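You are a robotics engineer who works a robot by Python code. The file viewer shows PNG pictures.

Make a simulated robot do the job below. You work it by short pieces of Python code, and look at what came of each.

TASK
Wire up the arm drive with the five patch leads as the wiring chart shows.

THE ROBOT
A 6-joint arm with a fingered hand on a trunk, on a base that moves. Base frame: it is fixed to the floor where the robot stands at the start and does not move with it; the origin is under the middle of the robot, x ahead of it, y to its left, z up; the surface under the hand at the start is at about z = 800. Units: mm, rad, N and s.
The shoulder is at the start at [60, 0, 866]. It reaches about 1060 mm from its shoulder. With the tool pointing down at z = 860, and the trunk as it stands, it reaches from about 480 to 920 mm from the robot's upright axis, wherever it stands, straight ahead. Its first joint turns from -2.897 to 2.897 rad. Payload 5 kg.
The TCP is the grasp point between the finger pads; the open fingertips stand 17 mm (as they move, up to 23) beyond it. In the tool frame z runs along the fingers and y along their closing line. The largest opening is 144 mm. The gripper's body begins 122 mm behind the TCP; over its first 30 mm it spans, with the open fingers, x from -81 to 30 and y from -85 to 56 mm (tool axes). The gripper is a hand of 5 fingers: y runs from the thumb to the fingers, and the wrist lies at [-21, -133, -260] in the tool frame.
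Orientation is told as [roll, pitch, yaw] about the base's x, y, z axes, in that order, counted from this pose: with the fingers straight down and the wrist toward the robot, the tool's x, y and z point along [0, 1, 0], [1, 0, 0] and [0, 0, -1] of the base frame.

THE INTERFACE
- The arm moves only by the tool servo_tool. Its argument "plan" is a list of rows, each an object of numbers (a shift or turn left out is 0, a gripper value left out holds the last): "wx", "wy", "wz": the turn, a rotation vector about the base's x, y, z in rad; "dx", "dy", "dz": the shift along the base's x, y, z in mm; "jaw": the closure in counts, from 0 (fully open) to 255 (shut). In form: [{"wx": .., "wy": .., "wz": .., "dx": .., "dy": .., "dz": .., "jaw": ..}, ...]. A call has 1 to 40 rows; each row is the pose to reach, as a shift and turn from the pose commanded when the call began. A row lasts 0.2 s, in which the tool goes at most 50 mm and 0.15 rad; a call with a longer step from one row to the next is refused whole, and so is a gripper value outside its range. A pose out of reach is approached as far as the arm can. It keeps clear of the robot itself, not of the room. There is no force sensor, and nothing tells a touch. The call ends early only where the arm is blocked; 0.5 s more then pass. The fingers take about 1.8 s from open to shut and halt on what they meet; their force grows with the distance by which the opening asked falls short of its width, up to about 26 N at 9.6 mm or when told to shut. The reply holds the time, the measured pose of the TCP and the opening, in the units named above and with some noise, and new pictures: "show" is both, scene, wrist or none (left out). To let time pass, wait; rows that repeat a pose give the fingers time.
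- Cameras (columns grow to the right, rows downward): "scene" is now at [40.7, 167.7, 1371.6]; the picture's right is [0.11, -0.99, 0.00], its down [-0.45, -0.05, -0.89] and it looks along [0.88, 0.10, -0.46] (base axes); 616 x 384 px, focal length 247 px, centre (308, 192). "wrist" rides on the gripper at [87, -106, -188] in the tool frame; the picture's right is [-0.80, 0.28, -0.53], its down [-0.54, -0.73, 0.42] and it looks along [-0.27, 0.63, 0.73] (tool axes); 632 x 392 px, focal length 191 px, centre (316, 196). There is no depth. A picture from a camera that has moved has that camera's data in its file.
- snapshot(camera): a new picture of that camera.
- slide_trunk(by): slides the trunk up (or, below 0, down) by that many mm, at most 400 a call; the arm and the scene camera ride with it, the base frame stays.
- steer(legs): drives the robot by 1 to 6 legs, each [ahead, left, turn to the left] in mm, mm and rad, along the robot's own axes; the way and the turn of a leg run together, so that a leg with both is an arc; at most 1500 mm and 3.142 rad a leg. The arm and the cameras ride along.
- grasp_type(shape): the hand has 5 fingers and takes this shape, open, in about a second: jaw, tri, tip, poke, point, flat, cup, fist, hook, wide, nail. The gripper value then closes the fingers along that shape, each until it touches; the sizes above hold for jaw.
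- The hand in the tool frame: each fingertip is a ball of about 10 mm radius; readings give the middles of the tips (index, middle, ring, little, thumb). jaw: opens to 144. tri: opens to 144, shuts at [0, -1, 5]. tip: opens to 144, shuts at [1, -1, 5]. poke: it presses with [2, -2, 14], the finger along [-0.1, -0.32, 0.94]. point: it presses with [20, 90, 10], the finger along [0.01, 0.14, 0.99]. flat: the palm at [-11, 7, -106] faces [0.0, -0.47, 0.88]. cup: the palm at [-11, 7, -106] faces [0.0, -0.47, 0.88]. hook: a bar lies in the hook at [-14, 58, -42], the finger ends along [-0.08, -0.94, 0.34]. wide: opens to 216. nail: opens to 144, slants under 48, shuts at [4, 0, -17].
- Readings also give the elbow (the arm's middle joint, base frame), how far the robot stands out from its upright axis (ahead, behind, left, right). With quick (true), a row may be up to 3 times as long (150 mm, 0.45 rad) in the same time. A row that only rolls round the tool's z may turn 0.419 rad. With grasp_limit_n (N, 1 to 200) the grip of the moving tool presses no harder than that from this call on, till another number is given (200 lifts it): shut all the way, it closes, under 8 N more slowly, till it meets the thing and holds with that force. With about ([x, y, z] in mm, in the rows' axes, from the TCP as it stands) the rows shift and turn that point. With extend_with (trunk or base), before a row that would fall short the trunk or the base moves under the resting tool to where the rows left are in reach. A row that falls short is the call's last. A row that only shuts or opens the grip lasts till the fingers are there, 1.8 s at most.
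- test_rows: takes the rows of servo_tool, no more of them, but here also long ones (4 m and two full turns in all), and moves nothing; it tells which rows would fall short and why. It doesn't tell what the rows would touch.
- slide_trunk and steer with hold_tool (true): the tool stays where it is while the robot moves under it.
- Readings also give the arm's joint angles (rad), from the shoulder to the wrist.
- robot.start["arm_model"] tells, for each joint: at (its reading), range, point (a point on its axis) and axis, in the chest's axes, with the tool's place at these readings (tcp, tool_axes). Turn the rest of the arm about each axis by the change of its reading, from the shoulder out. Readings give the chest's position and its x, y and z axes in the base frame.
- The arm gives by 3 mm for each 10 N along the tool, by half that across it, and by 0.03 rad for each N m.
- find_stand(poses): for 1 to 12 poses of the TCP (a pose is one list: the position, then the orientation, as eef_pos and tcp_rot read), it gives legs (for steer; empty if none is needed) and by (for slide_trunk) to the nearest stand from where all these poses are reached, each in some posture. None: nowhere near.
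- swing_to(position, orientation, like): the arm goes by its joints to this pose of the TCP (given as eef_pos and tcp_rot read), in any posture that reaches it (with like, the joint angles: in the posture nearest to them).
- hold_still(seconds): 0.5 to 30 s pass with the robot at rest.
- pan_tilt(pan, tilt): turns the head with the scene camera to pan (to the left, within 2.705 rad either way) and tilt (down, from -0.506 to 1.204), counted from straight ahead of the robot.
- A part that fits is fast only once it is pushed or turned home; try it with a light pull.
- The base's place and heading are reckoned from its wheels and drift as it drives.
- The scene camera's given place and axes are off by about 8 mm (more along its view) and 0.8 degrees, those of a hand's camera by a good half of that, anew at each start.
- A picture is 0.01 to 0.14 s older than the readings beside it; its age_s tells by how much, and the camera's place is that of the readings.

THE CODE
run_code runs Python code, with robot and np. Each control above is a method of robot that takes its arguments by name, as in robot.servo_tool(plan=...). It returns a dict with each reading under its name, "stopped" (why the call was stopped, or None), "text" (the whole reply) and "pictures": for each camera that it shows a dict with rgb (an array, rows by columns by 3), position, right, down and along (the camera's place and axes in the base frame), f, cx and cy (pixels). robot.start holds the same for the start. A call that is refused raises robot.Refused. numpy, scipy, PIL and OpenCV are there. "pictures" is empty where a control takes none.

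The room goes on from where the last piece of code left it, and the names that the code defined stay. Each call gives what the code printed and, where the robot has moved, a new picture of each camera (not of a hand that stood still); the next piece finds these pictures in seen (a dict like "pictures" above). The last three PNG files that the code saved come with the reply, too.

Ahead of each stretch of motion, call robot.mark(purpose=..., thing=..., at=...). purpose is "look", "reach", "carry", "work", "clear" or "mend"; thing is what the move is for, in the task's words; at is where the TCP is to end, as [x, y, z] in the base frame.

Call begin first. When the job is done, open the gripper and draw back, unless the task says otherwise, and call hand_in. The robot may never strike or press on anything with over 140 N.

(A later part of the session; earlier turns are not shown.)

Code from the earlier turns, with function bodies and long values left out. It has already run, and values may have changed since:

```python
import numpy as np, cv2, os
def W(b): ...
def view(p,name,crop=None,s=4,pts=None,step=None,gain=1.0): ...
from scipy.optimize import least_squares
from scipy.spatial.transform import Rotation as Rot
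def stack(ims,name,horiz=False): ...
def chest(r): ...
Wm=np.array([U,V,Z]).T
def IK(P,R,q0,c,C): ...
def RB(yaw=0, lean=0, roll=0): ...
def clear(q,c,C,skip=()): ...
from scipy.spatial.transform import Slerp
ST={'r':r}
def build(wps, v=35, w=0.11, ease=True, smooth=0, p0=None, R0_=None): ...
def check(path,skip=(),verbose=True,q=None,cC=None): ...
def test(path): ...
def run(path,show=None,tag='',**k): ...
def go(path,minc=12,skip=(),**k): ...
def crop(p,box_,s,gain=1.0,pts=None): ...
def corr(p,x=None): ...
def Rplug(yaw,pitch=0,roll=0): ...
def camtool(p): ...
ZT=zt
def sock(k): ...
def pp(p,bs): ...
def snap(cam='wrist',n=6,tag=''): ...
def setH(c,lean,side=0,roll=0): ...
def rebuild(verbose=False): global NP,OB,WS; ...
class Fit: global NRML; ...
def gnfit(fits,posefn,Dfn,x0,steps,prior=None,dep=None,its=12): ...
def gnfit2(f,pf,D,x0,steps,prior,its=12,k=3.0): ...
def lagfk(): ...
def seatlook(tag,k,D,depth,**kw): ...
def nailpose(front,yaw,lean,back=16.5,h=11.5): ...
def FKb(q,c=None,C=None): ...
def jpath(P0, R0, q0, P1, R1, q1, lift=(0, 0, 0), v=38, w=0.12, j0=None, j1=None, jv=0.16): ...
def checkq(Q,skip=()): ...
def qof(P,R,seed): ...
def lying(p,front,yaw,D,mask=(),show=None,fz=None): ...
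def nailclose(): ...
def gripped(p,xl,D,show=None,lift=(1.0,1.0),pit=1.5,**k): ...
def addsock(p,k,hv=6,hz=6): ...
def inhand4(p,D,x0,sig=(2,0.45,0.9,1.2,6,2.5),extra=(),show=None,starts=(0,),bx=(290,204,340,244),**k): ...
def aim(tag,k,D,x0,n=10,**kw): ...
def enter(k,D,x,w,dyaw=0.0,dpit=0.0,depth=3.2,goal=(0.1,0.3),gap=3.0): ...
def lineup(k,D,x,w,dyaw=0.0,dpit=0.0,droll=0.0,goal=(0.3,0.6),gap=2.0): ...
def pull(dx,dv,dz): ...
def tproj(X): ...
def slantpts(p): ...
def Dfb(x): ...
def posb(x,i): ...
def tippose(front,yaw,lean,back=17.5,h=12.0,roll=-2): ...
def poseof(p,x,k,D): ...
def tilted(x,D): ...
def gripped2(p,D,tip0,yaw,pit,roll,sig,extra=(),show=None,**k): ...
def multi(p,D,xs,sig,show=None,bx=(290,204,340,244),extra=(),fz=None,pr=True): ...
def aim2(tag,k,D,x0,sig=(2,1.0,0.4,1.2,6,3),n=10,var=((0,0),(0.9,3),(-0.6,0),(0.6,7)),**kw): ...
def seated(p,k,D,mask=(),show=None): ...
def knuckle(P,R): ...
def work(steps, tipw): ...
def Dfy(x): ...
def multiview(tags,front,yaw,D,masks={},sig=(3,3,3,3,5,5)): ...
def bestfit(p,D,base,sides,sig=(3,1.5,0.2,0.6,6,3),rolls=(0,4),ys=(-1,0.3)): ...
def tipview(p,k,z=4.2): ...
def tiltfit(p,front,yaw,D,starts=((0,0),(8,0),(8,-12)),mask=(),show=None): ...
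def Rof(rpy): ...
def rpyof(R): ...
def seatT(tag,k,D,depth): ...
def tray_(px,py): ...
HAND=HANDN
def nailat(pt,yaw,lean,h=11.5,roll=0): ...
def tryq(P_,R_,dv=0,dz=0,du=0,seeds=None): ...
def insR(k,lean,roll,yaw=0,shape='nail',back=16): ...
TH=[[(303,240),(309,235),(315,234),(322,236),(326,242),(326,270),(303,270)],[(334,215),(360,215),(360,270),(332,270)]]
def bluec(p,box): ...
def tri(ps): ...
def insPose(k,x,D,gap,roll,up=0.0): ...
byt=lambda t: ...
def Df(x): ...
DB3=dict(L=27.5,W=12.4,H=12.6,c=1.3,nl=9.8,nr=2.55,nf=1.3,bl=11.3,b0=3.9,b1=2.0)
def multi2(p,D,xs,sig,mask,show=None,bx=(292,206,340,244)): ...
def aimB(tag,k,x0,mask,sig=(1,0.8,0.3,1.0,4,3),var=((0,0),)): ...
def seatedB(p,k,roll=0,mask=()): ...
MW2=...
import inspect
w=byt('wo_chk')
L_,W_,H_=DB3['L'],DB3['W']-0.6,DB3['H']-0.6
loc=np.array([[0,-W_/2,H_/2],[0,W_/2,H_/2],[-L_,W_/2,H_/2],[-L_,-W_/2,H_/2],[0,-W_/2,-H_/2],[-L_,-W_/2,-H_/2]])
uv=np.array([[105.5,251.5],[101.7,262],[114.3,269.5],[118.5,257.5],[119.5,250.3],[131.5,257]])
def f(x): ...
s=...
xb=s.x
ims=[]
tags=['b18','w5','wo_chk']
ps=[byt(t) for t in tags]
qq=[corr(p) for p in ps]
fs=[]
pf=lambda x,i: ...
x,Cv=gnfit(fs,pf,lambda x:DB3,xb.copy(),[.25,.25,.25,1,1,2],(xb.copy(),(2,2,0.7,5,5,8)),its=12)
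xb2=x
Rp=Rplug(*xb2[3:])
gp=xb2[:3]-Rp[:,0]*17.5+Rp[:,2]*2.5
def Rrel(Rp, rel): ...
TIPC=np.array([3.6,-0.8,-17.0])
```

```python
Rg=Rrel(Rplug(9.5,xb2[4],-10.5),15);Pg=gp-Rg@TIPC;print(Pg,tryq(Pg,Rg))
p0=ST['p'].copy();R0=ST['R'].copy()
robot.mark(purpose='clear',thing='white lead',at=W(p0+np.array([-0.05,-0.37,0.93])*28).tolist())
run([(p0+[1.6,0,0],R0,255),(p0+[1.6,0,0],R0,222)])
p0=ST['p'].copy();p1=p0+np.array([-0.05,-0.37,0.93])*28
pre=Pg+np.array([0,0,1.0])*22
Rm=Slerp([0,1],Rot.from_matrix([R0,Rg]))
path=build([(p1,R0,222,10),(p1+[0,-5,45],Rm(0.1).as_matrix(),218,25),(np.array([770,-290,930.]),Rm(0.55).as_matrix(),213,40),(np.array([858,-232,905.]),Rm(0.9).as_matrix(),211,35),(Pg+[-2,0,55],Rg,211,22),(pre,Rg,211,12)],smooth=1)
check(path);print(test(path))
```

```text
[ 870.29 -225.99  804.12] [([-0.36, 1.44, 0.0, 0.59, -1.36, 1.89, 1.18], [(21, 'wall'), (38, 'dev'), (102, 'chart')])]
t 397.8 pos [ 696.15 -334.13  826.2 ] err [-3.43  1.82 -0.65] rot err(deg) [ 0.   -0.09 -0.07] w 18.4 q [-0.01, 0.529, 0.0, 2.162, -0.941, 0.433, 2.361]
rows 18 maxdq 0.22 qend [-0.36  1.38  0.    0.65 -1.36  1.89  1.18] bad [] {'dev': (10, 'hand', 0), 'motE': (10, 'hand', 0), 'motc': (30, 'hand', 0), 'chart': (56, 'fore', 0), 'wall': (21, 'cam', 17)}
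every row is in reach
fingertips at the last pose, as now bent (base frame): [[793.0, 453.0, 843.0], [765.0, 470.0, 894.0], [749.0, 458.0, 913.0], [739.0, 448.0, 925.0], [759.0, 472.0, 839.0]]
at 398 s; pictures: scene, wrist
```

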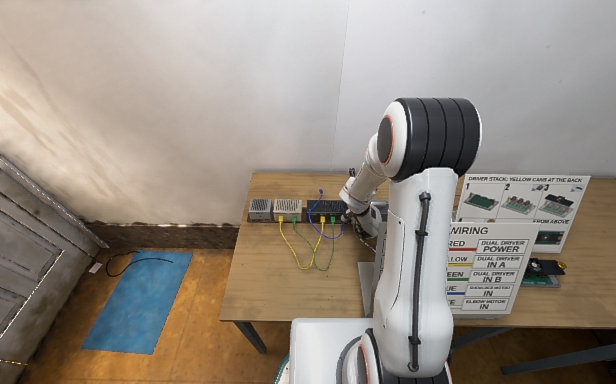

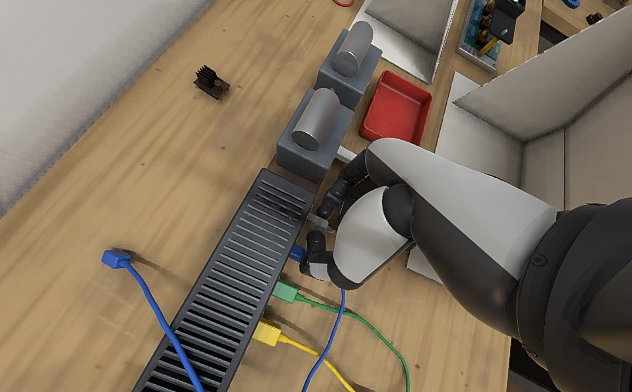

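```python
run(path[:4])
robot.mark(purpose='reach',thing='blue lead, second plug',at=W(Pg).tolist()) if False else None
```

```text
t 399.6 pos [ 693.39 -346.08  865.3 ] err [-4.86  1.17  0.57] rot err(deg) [ 0.04 -0.24 -0.05] w 18.7 q [0.012, 0.428, 0.0, 2.178, -0.829, 0.506, 2.166]
at 400 s; pictures: scene, wrist
```

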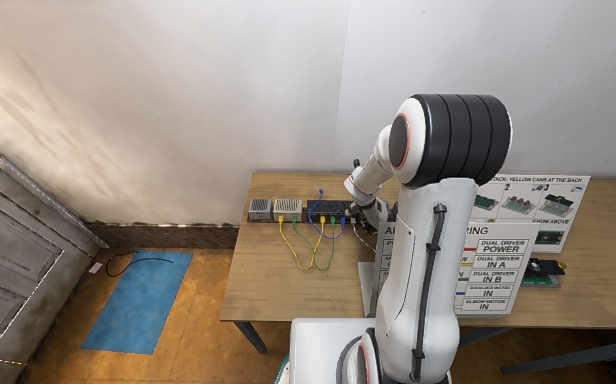

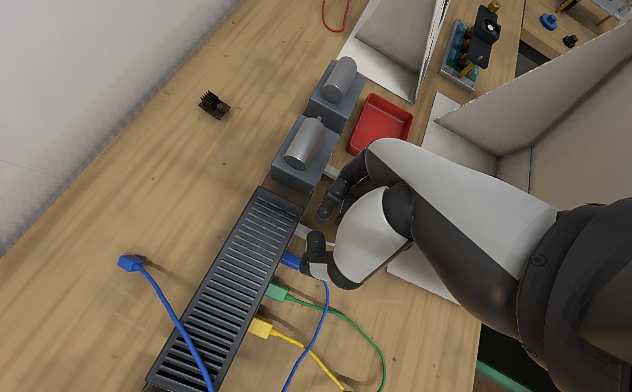

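```python
w=snap('wrist',8,tag='c0');rebuild();seatedB(w,'OUTB',23)
robot.mark(purpose='reach',thing='blue lead, second plug',at=W(Pg).tolist())
run(path[4:]);w=snap('wrist',10,tag='c1');rebuild();tp,tR=camtool(w);print(tp-ST['p'],Rot.from_matrix(tR@ST['R'].T).as_rotvec(degrees=True))
Rp=Rplug(*xb2[3:])
view(w,'a.png',(262,185,368,265),15,gain=1.3,pts=pp(w,xb2[:3]+loc@Rp.T))
s=snap('scene',4,tag='c1s');view(s,'b.png',(250,110,400,230),10)
```

```text
c0 OUTB front-sock [4.87 0.45 1.57] down,yaw,roll [ 2.85 -1.72 24.59] rob 1.26
t 402.8 pos [ 868.69 -225.39  825.9 ] err [-1.6   0.6  -0.22] rot err(deg) [-0.21 -0.03  0.16] w 23.9 q [-0.361, 1.361, 0.0, 0.679, -1.358, 1.88, 1.19]
[-1.86  0.09 -0.04] [-0.27 -0.04  0.15]
at 403 s; pictures: scene, wrist, a.png, b.png
```

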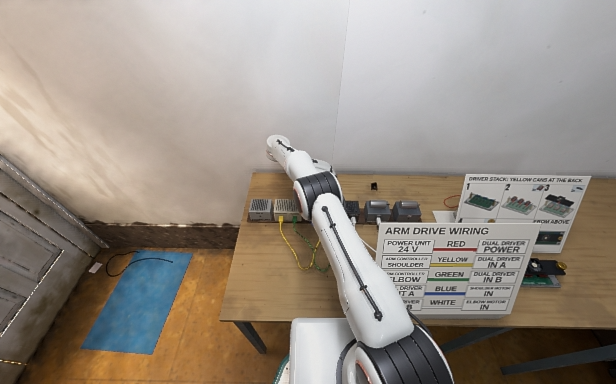

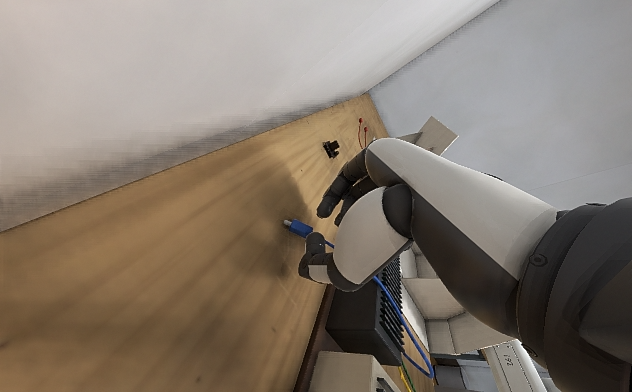

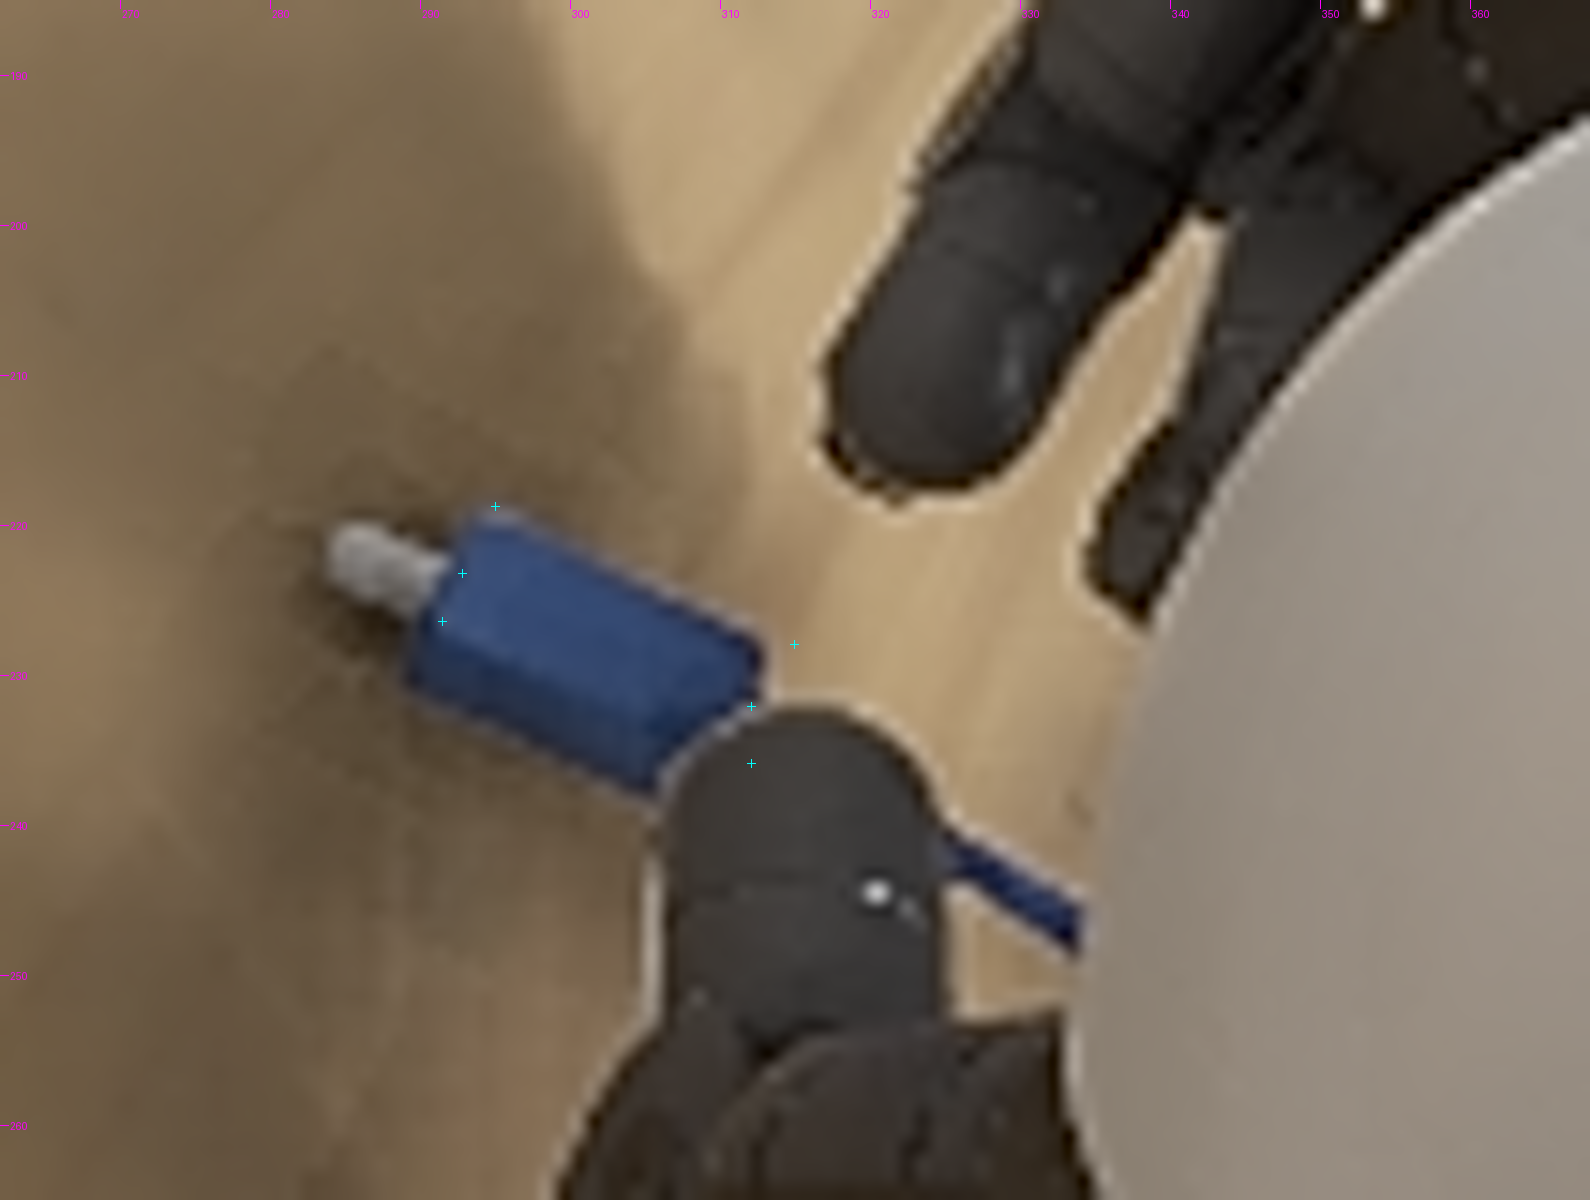

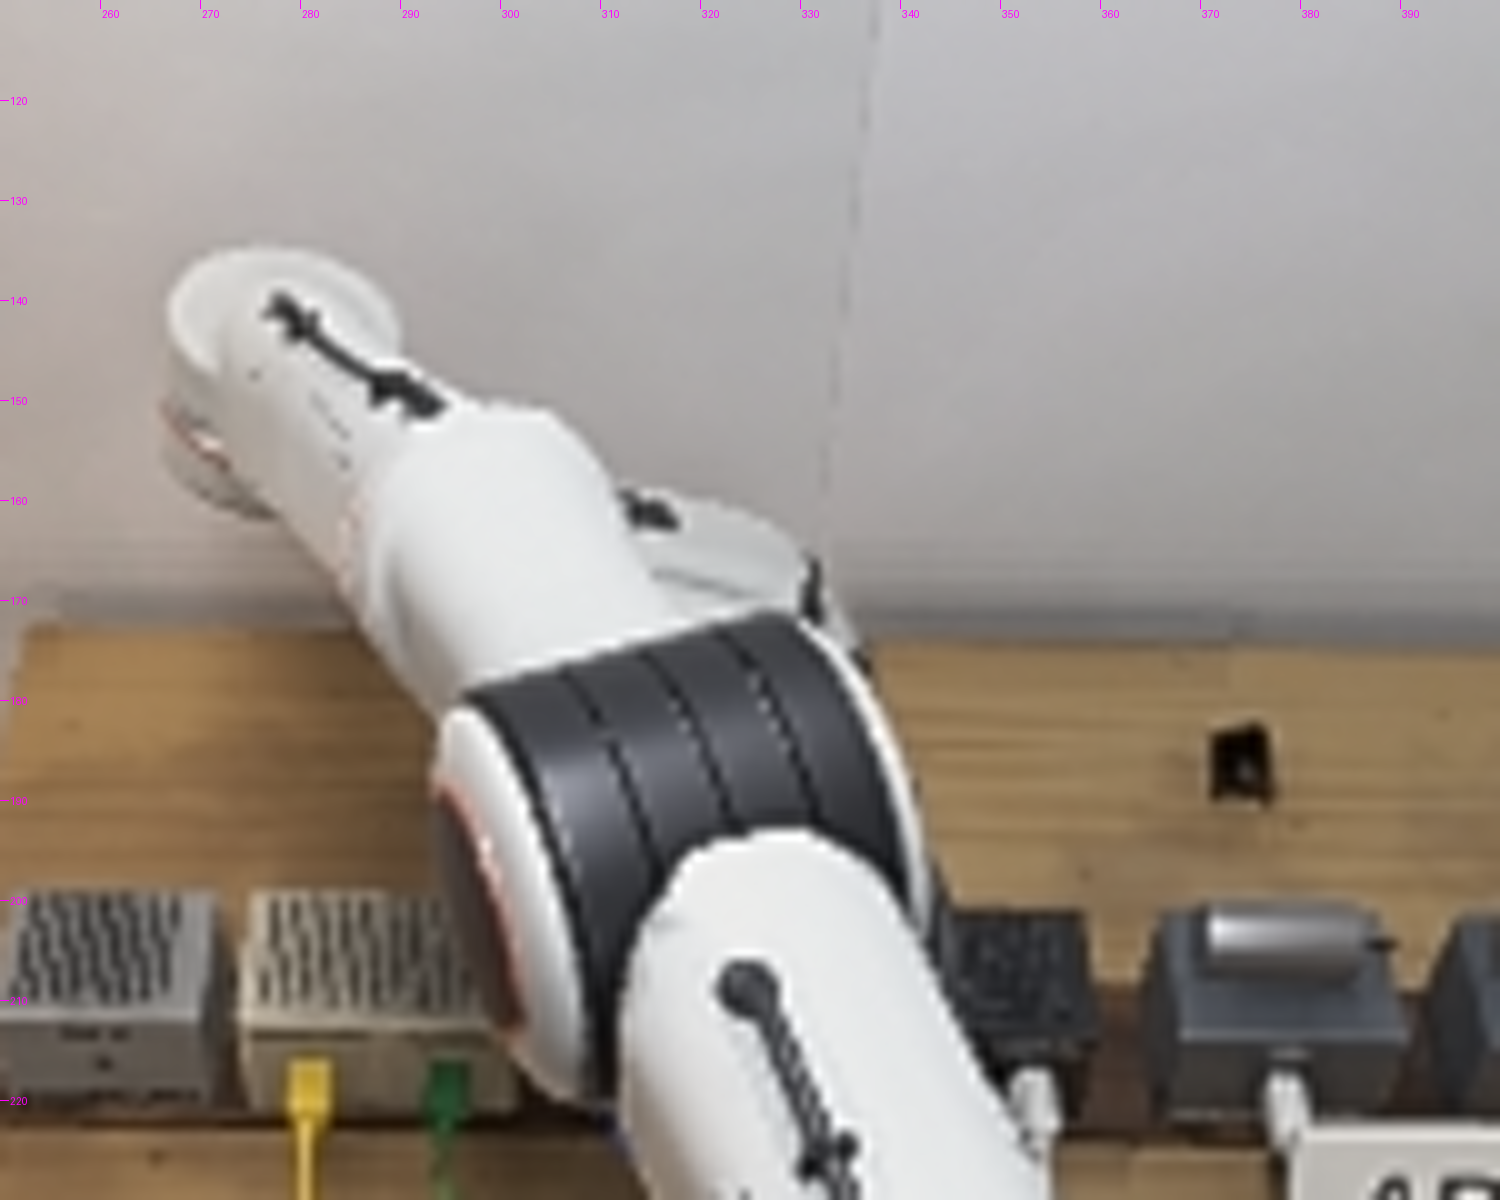

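```python
print(TH)
tags=['b18','wo_chk','c1'];ps=[byt(t) for t in tags];qq=[corr(p) for p in ps];fs=[]
for p in ps[:2]:
    R=Rplug(*xb[3:]);pts=np.array(pp(p,xb[:3]+loc@R.T));bx=(int(pts[:,0].min())-5,int(pts[:,1].min())-4,int(pts[:,0].max())+4,int(pts[:,1].max())+5)
    fs.append(Fit(p['rgb'],bx,(),1.0,8,(0.35,0.2)))
thm=[[(304.5,240),(306,236),(310,232.5),(315,231),(320,232),(324,236),(326,241),(326,255),(304,255)]]
fs.append(Fit(ps[2]['rgb'],(279,214,318,243),thm,1.0,8,(0.35,0.2)))
pf=lambda x,i:(qq[i]['Rb'],qq[i]['Pb'],Rplug(x[3],x[4],x[5]),x[:3])
x0=xb2+[1,0,-1.5,0,0,0]
x,Cv=gnfit(fs,pf,lambda x:DB3,x0.copy(),[.25,.25,.25,1,1,2],(x0.copy(),(2,2,2,5,5,8)),its=14);print(x,np.sqrt(np.diag(Cv)),[f.rob for f in fs]);xb3=x
stack([fs[i].show(pf(x,i),DB3,12) for i in range(3)],'a.png')
Rp=Rplug(*xb3[3:]);print('pin tip z',(xb3[:3]+Rp[:,0]*9)[2]-ZT,'low edge',(xb3[:3]-Rp[:,2]*6.3)[2]-ZT)
print(ST['r']['fingertips'])
```

```text
[[(303, 240), (309, 235), (315, 234), (322, 236), (326, 242), (326, 270), (303, 270)], [(334, 215), (360, 215), (360, 270), (332, 270)]]
[ 892.02 -218.85  806.29    8.45   31.78   -9.91] [0.06 0.05 0.07 0.16 0.19 0.37] [np.float64(1.0210620936629389), np.float64(1.1984958885989068), np.float64(0.8786452248707465)]
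pin tip z 1.7039361233365753 low edge 1.1688336647359847
[[3.8, 22.9, -15.9], [-12.4, -5.8, -66.9], [-34.3, -9.6, -78.1], [-52.6, -12.4, -87.7], [3.0, -23.2, -17.5]]
at 403 s; pictures: a.png
```

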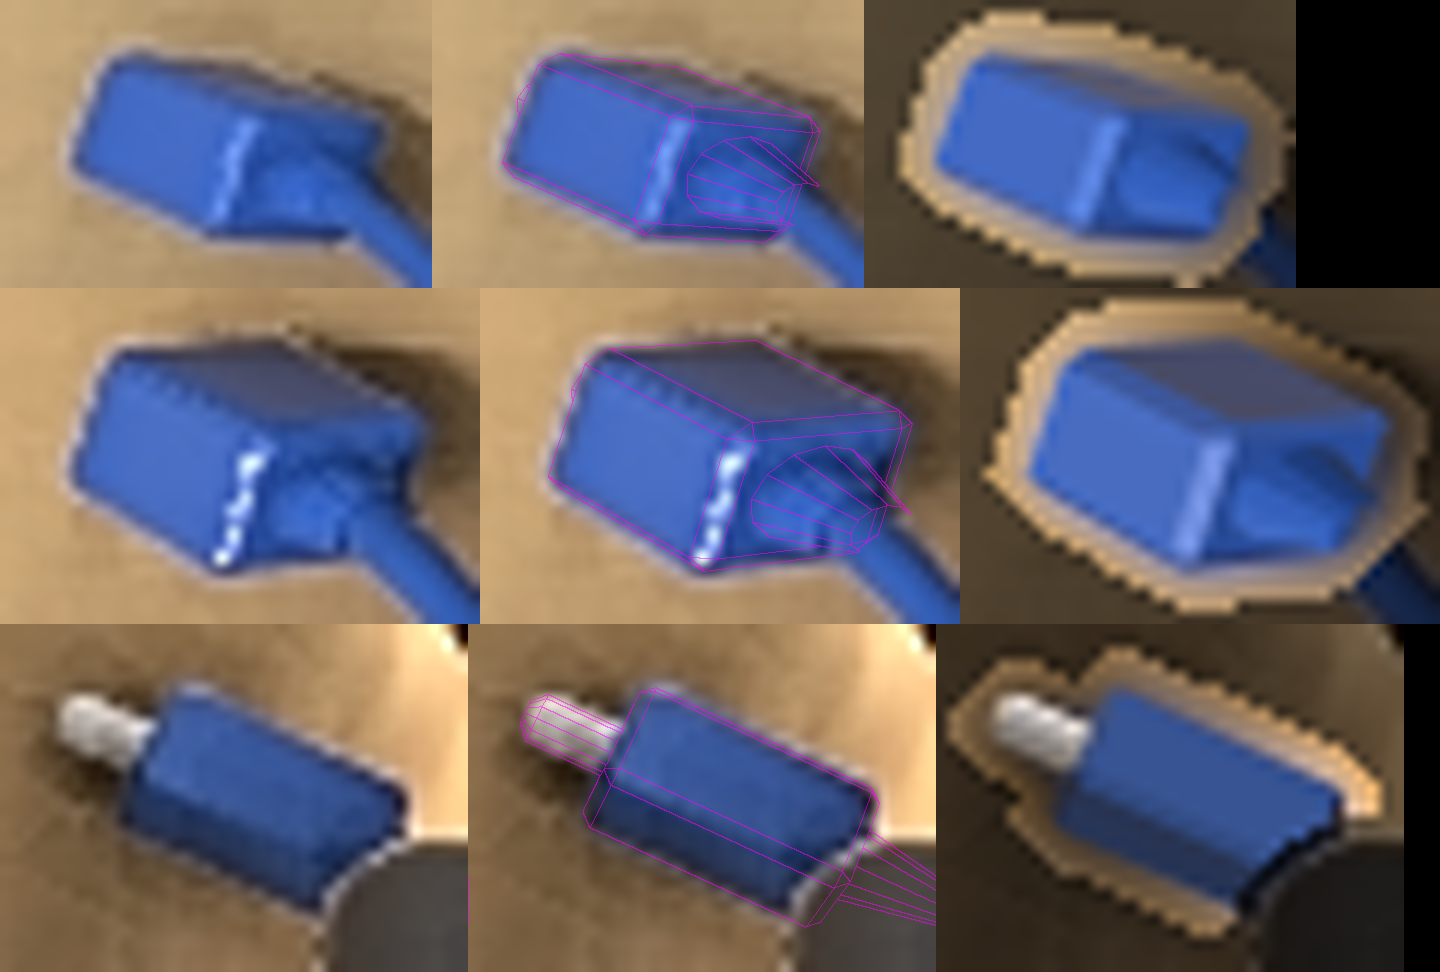

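```python
Rp=Rplug(*xb3[3:]);gp=xb3[:3]-Rp[:,0]*18+Rp[:,2]*2.2;Pg=gp-Rg@TIPC-np.array([-1.86,0.09,-0.04]);print(Pg,Pg-ST['p'])
path=build([(Pg+[0,0,12],Rg,211,8),(Pg,Rg,211,5)],ease=False);check(path);run(path)
p=ST['p'].copy();run([(p,Rg,255)],grasp_limit_n=6);run([(p,Rg,255)]*2,grasp_limit_n=200)
w=snap('wrist',10,tag='c2');rebuild();sh=[];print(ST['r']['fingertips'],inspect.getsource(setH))
out=multi2(w,DB3,[(8,0,-15,-15,0,0)],(2,1,0.6,2,4,4),MW2,sh);x=out[0][1]
stack(sh+[crop(w,(262,195,368,265),15,1.4)],'a.png')
```

```text
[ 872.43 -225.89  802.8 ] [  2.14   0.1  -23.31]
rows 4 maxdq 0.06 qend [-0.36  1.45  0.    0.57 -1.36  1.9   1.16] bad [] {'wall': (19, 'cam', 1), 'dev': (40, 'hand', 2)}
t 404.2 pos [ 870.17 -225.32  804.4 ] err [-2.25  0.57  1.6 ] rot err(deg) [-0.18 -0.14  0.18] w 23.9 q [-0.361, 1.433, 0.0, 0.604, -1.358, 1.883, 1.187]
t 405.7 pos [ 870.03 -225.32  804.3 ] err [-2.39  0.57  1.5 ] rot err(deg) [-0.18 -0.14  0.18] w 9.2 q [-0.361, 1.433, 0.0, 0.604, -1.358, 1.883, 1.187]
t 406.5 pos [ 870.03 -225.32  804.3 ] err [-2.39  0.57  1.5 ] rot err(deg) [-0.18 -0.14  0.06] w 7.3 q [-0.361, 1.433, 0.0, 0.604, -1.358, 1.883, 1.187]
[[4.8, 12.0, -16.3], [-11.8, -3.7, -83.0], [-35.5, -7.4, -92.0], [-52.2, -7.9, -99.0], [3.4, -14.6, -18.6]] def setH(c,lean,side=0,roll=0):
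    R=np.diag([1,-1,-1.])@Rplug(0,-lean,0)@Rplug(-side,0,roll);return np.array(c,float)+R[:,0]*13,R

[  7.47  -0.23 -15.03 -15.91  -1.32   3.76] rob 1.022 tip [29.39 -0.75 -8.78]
at 407 s; pictures: scene, wrist, a.png
```

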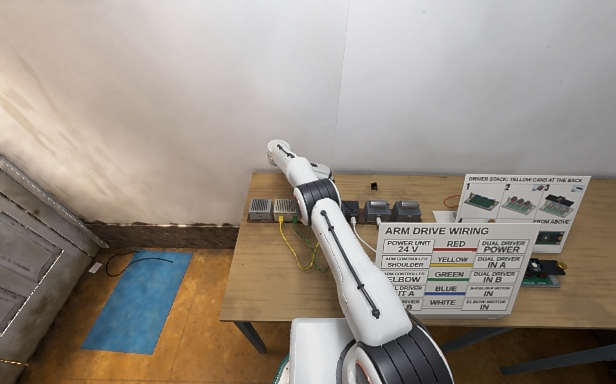

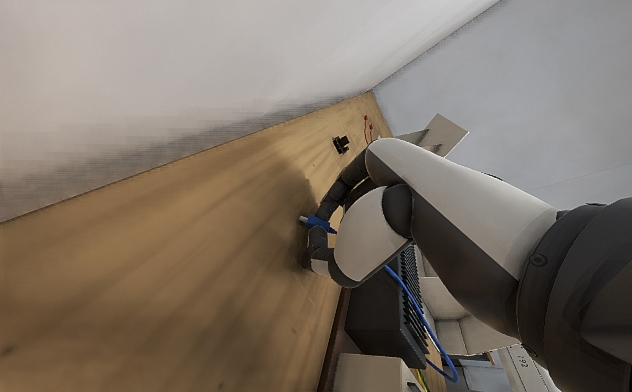

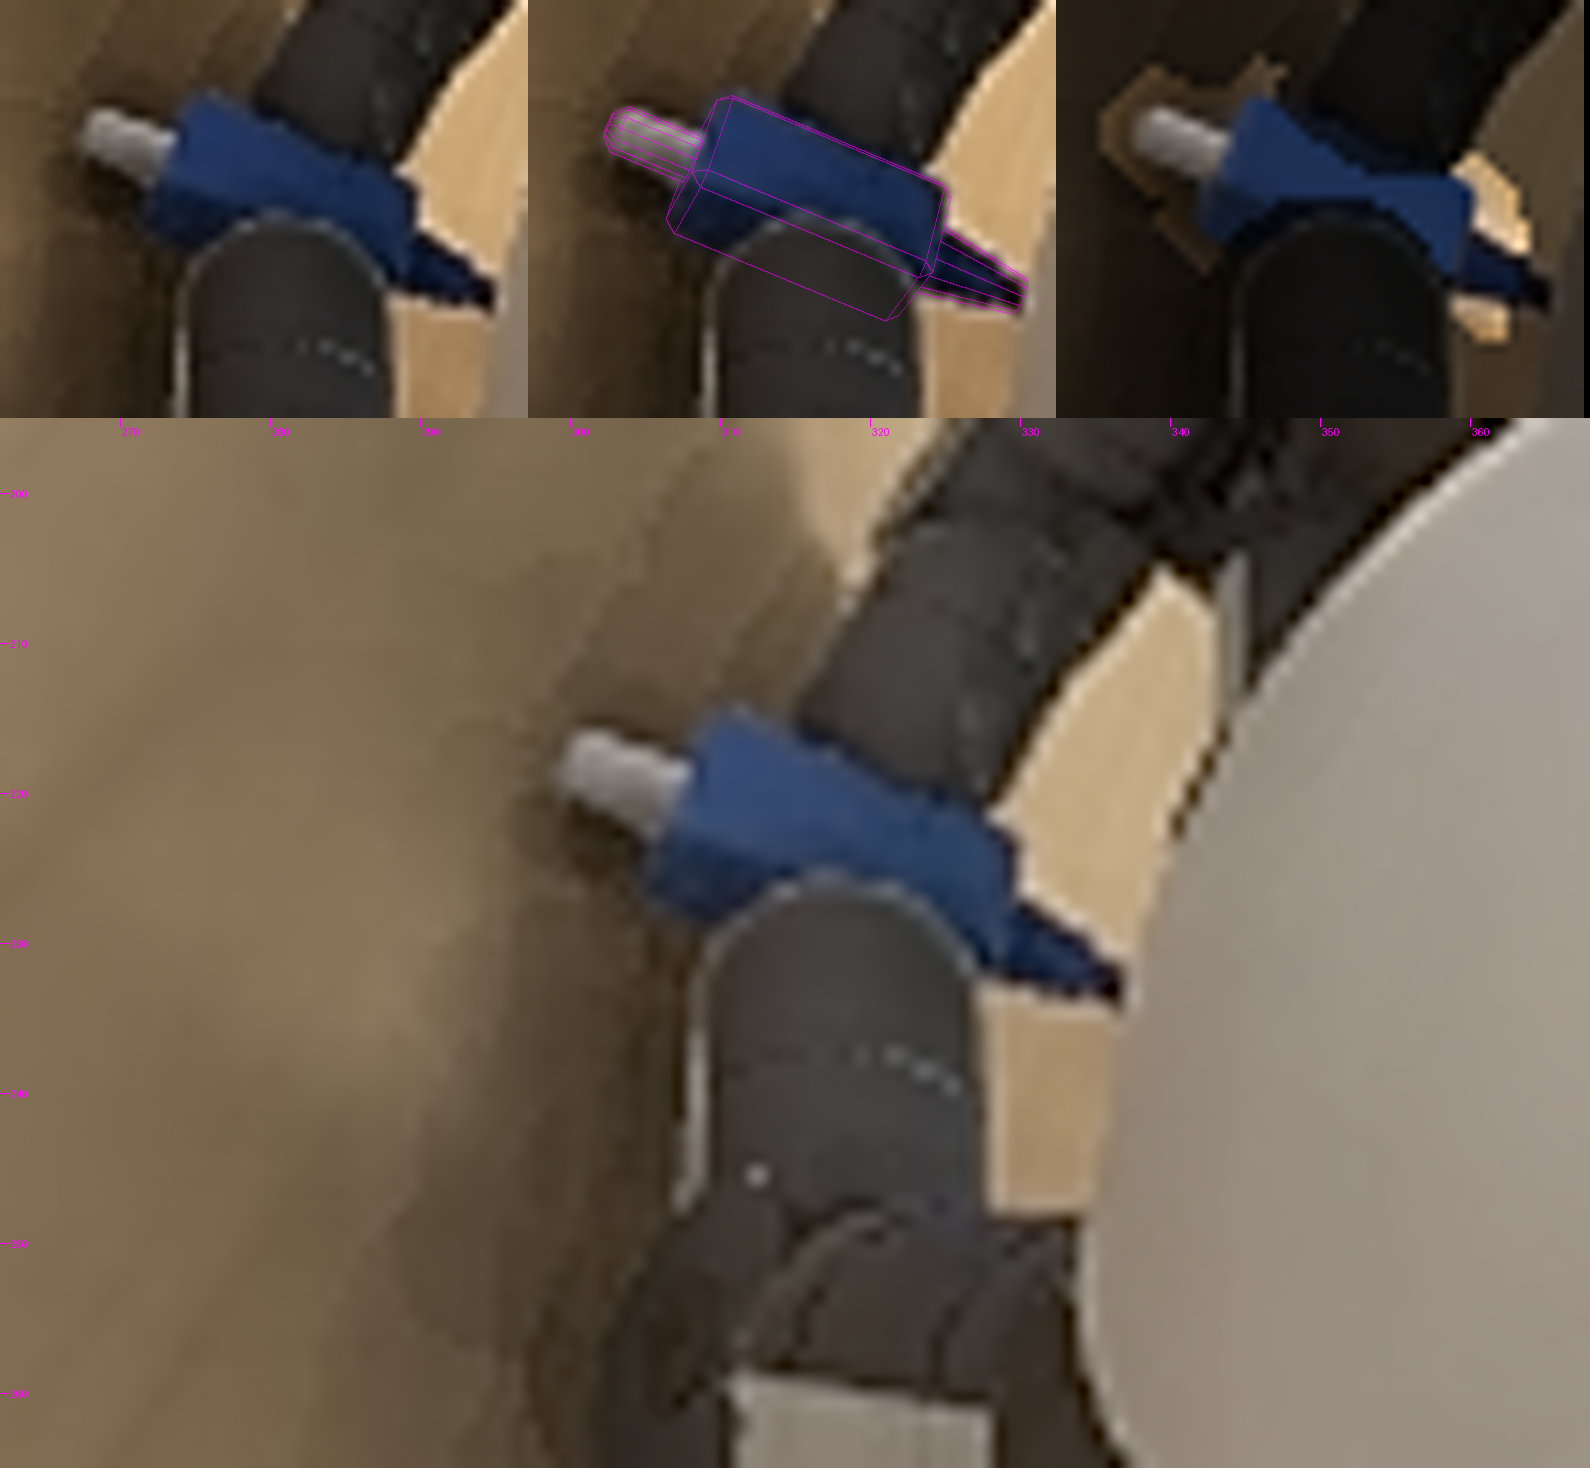

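```python
xc=x.copy()
for rl in (-6,0,6):
    P_,R_=insPose('mS',xc,DB3,10,rl);print(rl,P_,tryq(P_,R_))
Pi,Ri=insPose('mS',xc,DB3,10,0);Pi=Pi-np.array([-2.2,0.5,-0.5])
p0=ST['p'].copy();R0=ST['R'].copy();Rm=Slerp([0,1],Rot.from_matrix([R0,Ri]));rm=lambda t:Rm(t).as_matrix()
path=build([(p0+[-2,0,20],R0,255,8),(p0+[-15,0,80],rm(0.1),255,22),(np.array([800,-245,990.]),rm(0.45),255,35),(np.array([745,-310,1060.]),rm(0.7),255,35),(np.array([715,-440,1020.]),rm(0.8),255,35),(np.array([Pi[0]+6,-545,935.]),rm(0.95),255,30)],smooth=1)
check(path);print(test(path)[:100])
q=np.array(ST['r']['joint angles']);c,C=chest(ST['r'])
for p,R,j in path[::2]:
    q,e=IK(W(p),Wm@R,q,c,C);print(np.round(p),np.round(q,2),clear(q,c,C)[:2])
```

```text
-6 [ 680.58 -562.85  826.14] [([0.23, 0.65, 0.0, 2.16, 1.61, -0.8, 0.15], [(8, 'tray'), (13, 'chart'), (27, 'motS')]), ([0.23, 0.65, 0.0, 2.16, -1.94, 0.8, 2.87], [(8, 'tray'), (13, 'chart'), (27, 'motS')])]
0 [ 680.59 -561.13  826.04] [([0.28, 0.62, 0.0, 2.16, 1.62, -0.65, 0.02], [(13, 'tray'), (15, 'chart'), (27, 'motS')]), ([0.28, 0.62, 0.0, 2.16, -1.85, 0.65, 2.83], [(13, 'tray'), (15, 'chart'), (27, 'motS')])]
6 [ 680.6  -559.4   826.11] [([0.34, 0.59, 0.0, 2.15, 1.68, -0.52, -0.14], [(13, 'tray'), (18, 'chart'), (26, 'motS')]), ([0.34, 0.59, 0.0, 2.15, -1.72, 0.52, 2.74], [(13, 'tray'), (18, 'chart'), (26, 'motS')])]
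rows 23 maxdq 0.15 qend [ 0.24  0.35  0.    2.17 -1.44  0.72  2.32] bad [] {'wall': (20, 'cam', 0), 'dev': (40, 'hand', 0), 'chart': (60, 'wrist', 22)}
every row is in reach
fingertips at the last pose, as now bent (base frame): [[881.0, 92.0, 952.0], 
[ 872. -226.  807.] [-0.36  1.44  0.    0.58 -1.36  1.9   1.17] [(20, 'wall', 'cam'), (40, 'dev', 'hand')]
[ 870. -226.  823.] [-0.36  1.39  0.    0.64 -1.36  1.89  1.17] [(22, 'wall', 'cam'), (44, 'dev', 'hand')]
[ 863. -226.  857.] [-0.36  1.24  0.    0.82 -1.33  1.83  1.26] [(31, 'wall', 'cam'), (58, 'dev', 'hand')]
[ 845. -230.  905.] [-0.36  1.04  0.    1.06 -1.28  1.75  1.39] [(53, 'wall', 'cam'), (65, 'dev', 'hand')]
[ 815. -240.  962.] [-0.36  0.79  0.    1.34 -1.23  1.63  1.57] [(94, 'wall', 'cam'), (102, 'dev', 'hand')]
[ 783. -265. 1012.] [-0.34  0.57  0.    1.58 -1.2   1.54  1.7 ] [(137, 'wall', 'cam'), (140, 'plat', 'upper')]
[ 752. -306. 1048.] [-0.28  0.37  0.    1.78 -1.19  1.44  1.79] [(143, 'plat', 'upper'), (152, 'chart', 'hand')]
[ 733. -363. 1044.] [-0.18  0.28  0.    1.92 -1.18  1.3   1.85] [(127, 'chart', 'hand'), (145, 'plat', 'upper')]
[ 719. -424. 1024.] [-0.06  0.25  0.    2.02 -1.2   1.13  1.92] [(110, 'chart', 'hand'), (145, 'plat', 'upper')]
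[ 707. -473.  994.] [ 0.06  0.26  0.    2.1  -1.25  0.97  2.04] [(101, 'chart', 'hand'), (119, 'motc', 'hand')]
[ 696. -516.  958.] [ 0.16  0.31  0.    2.15 -1.35  0.81  2.19] [(82, 'chart', 'flange'), (91, 'motc', 'hand')]
[ 689. -545.  935.] [ 0.24  0.35  0.    2.17 -1.44  0.72  2.32] [(60, 'chart', 'wrist'), (75, 'motc', 'hand')]
at 407 s; pictures: scene, wrist
```

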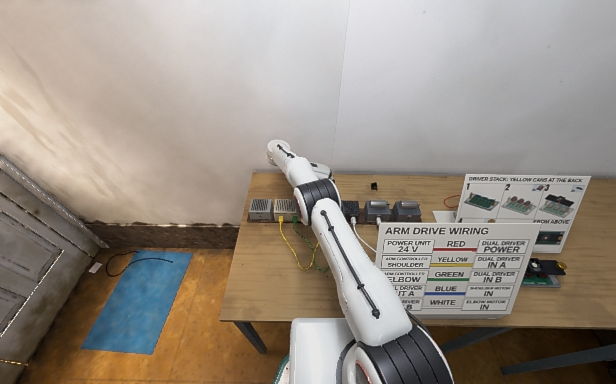

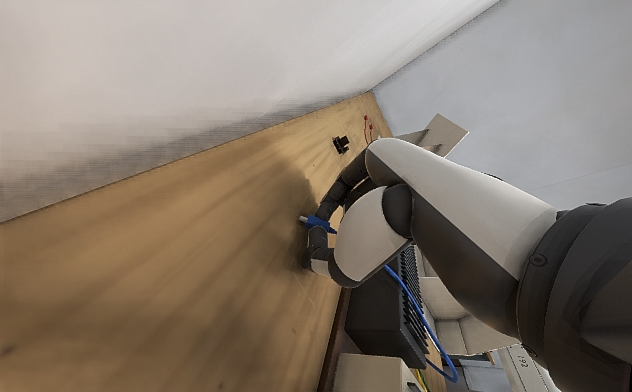

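```python
robot.mark(purpose='carry',thing='blue lead, second plug',at=W(Pi).tolist())
go(path);w=snap('wrist',10,tag='c3');rebuild();sh=[];print(ST['r']['fingertips'])
out=multi2(w,DB3,[xc],(2,1,0.6,2,4,4),MW2,sh);x=out[0][1]
stack(sh+[crop(w,(262,195,368,265),15,1.4)],'a.png');view(w,'b.png',None,3)
s=snap('scene',4,tag='c3s');view(s,'c.png',(240,150,480,330),7)
```

```text
rows 23 maxdq 0.15 qend [ 0.24  0.35  0.    2.17 -1.44  0.72  2.32] bad [] {'wall': (20, 'cam', 0), 'dev': (40, 'hand', 0), 'chart': (60, 'wrist', 22)}
t 411.6 pos [ 687.86 -544.35  934.1 ] err [-0.93  0.65 -0.9 ] rot err(deg) [ 0.31 -0.35 -0.19] w 7.7 q [0.236, 0.346, 0.0, 2.18, -1.44, 0.717, 2.328]
[[4.8, 12.0, -16.3], [-11.8, -3.7, -83.0], [-35.9, -6.2, -92.6], [-52.7, -6.6, -99.7], [3.4, -14.6, -18.6]]
[  7.63  -0.17 -15.04 -16.51  -0.49   5.3 ] rob 1.569 tip [29.49 -0.37 -8.56]
at 412 s; pictures: scene, wrist, a.png, b.png, c.png
```

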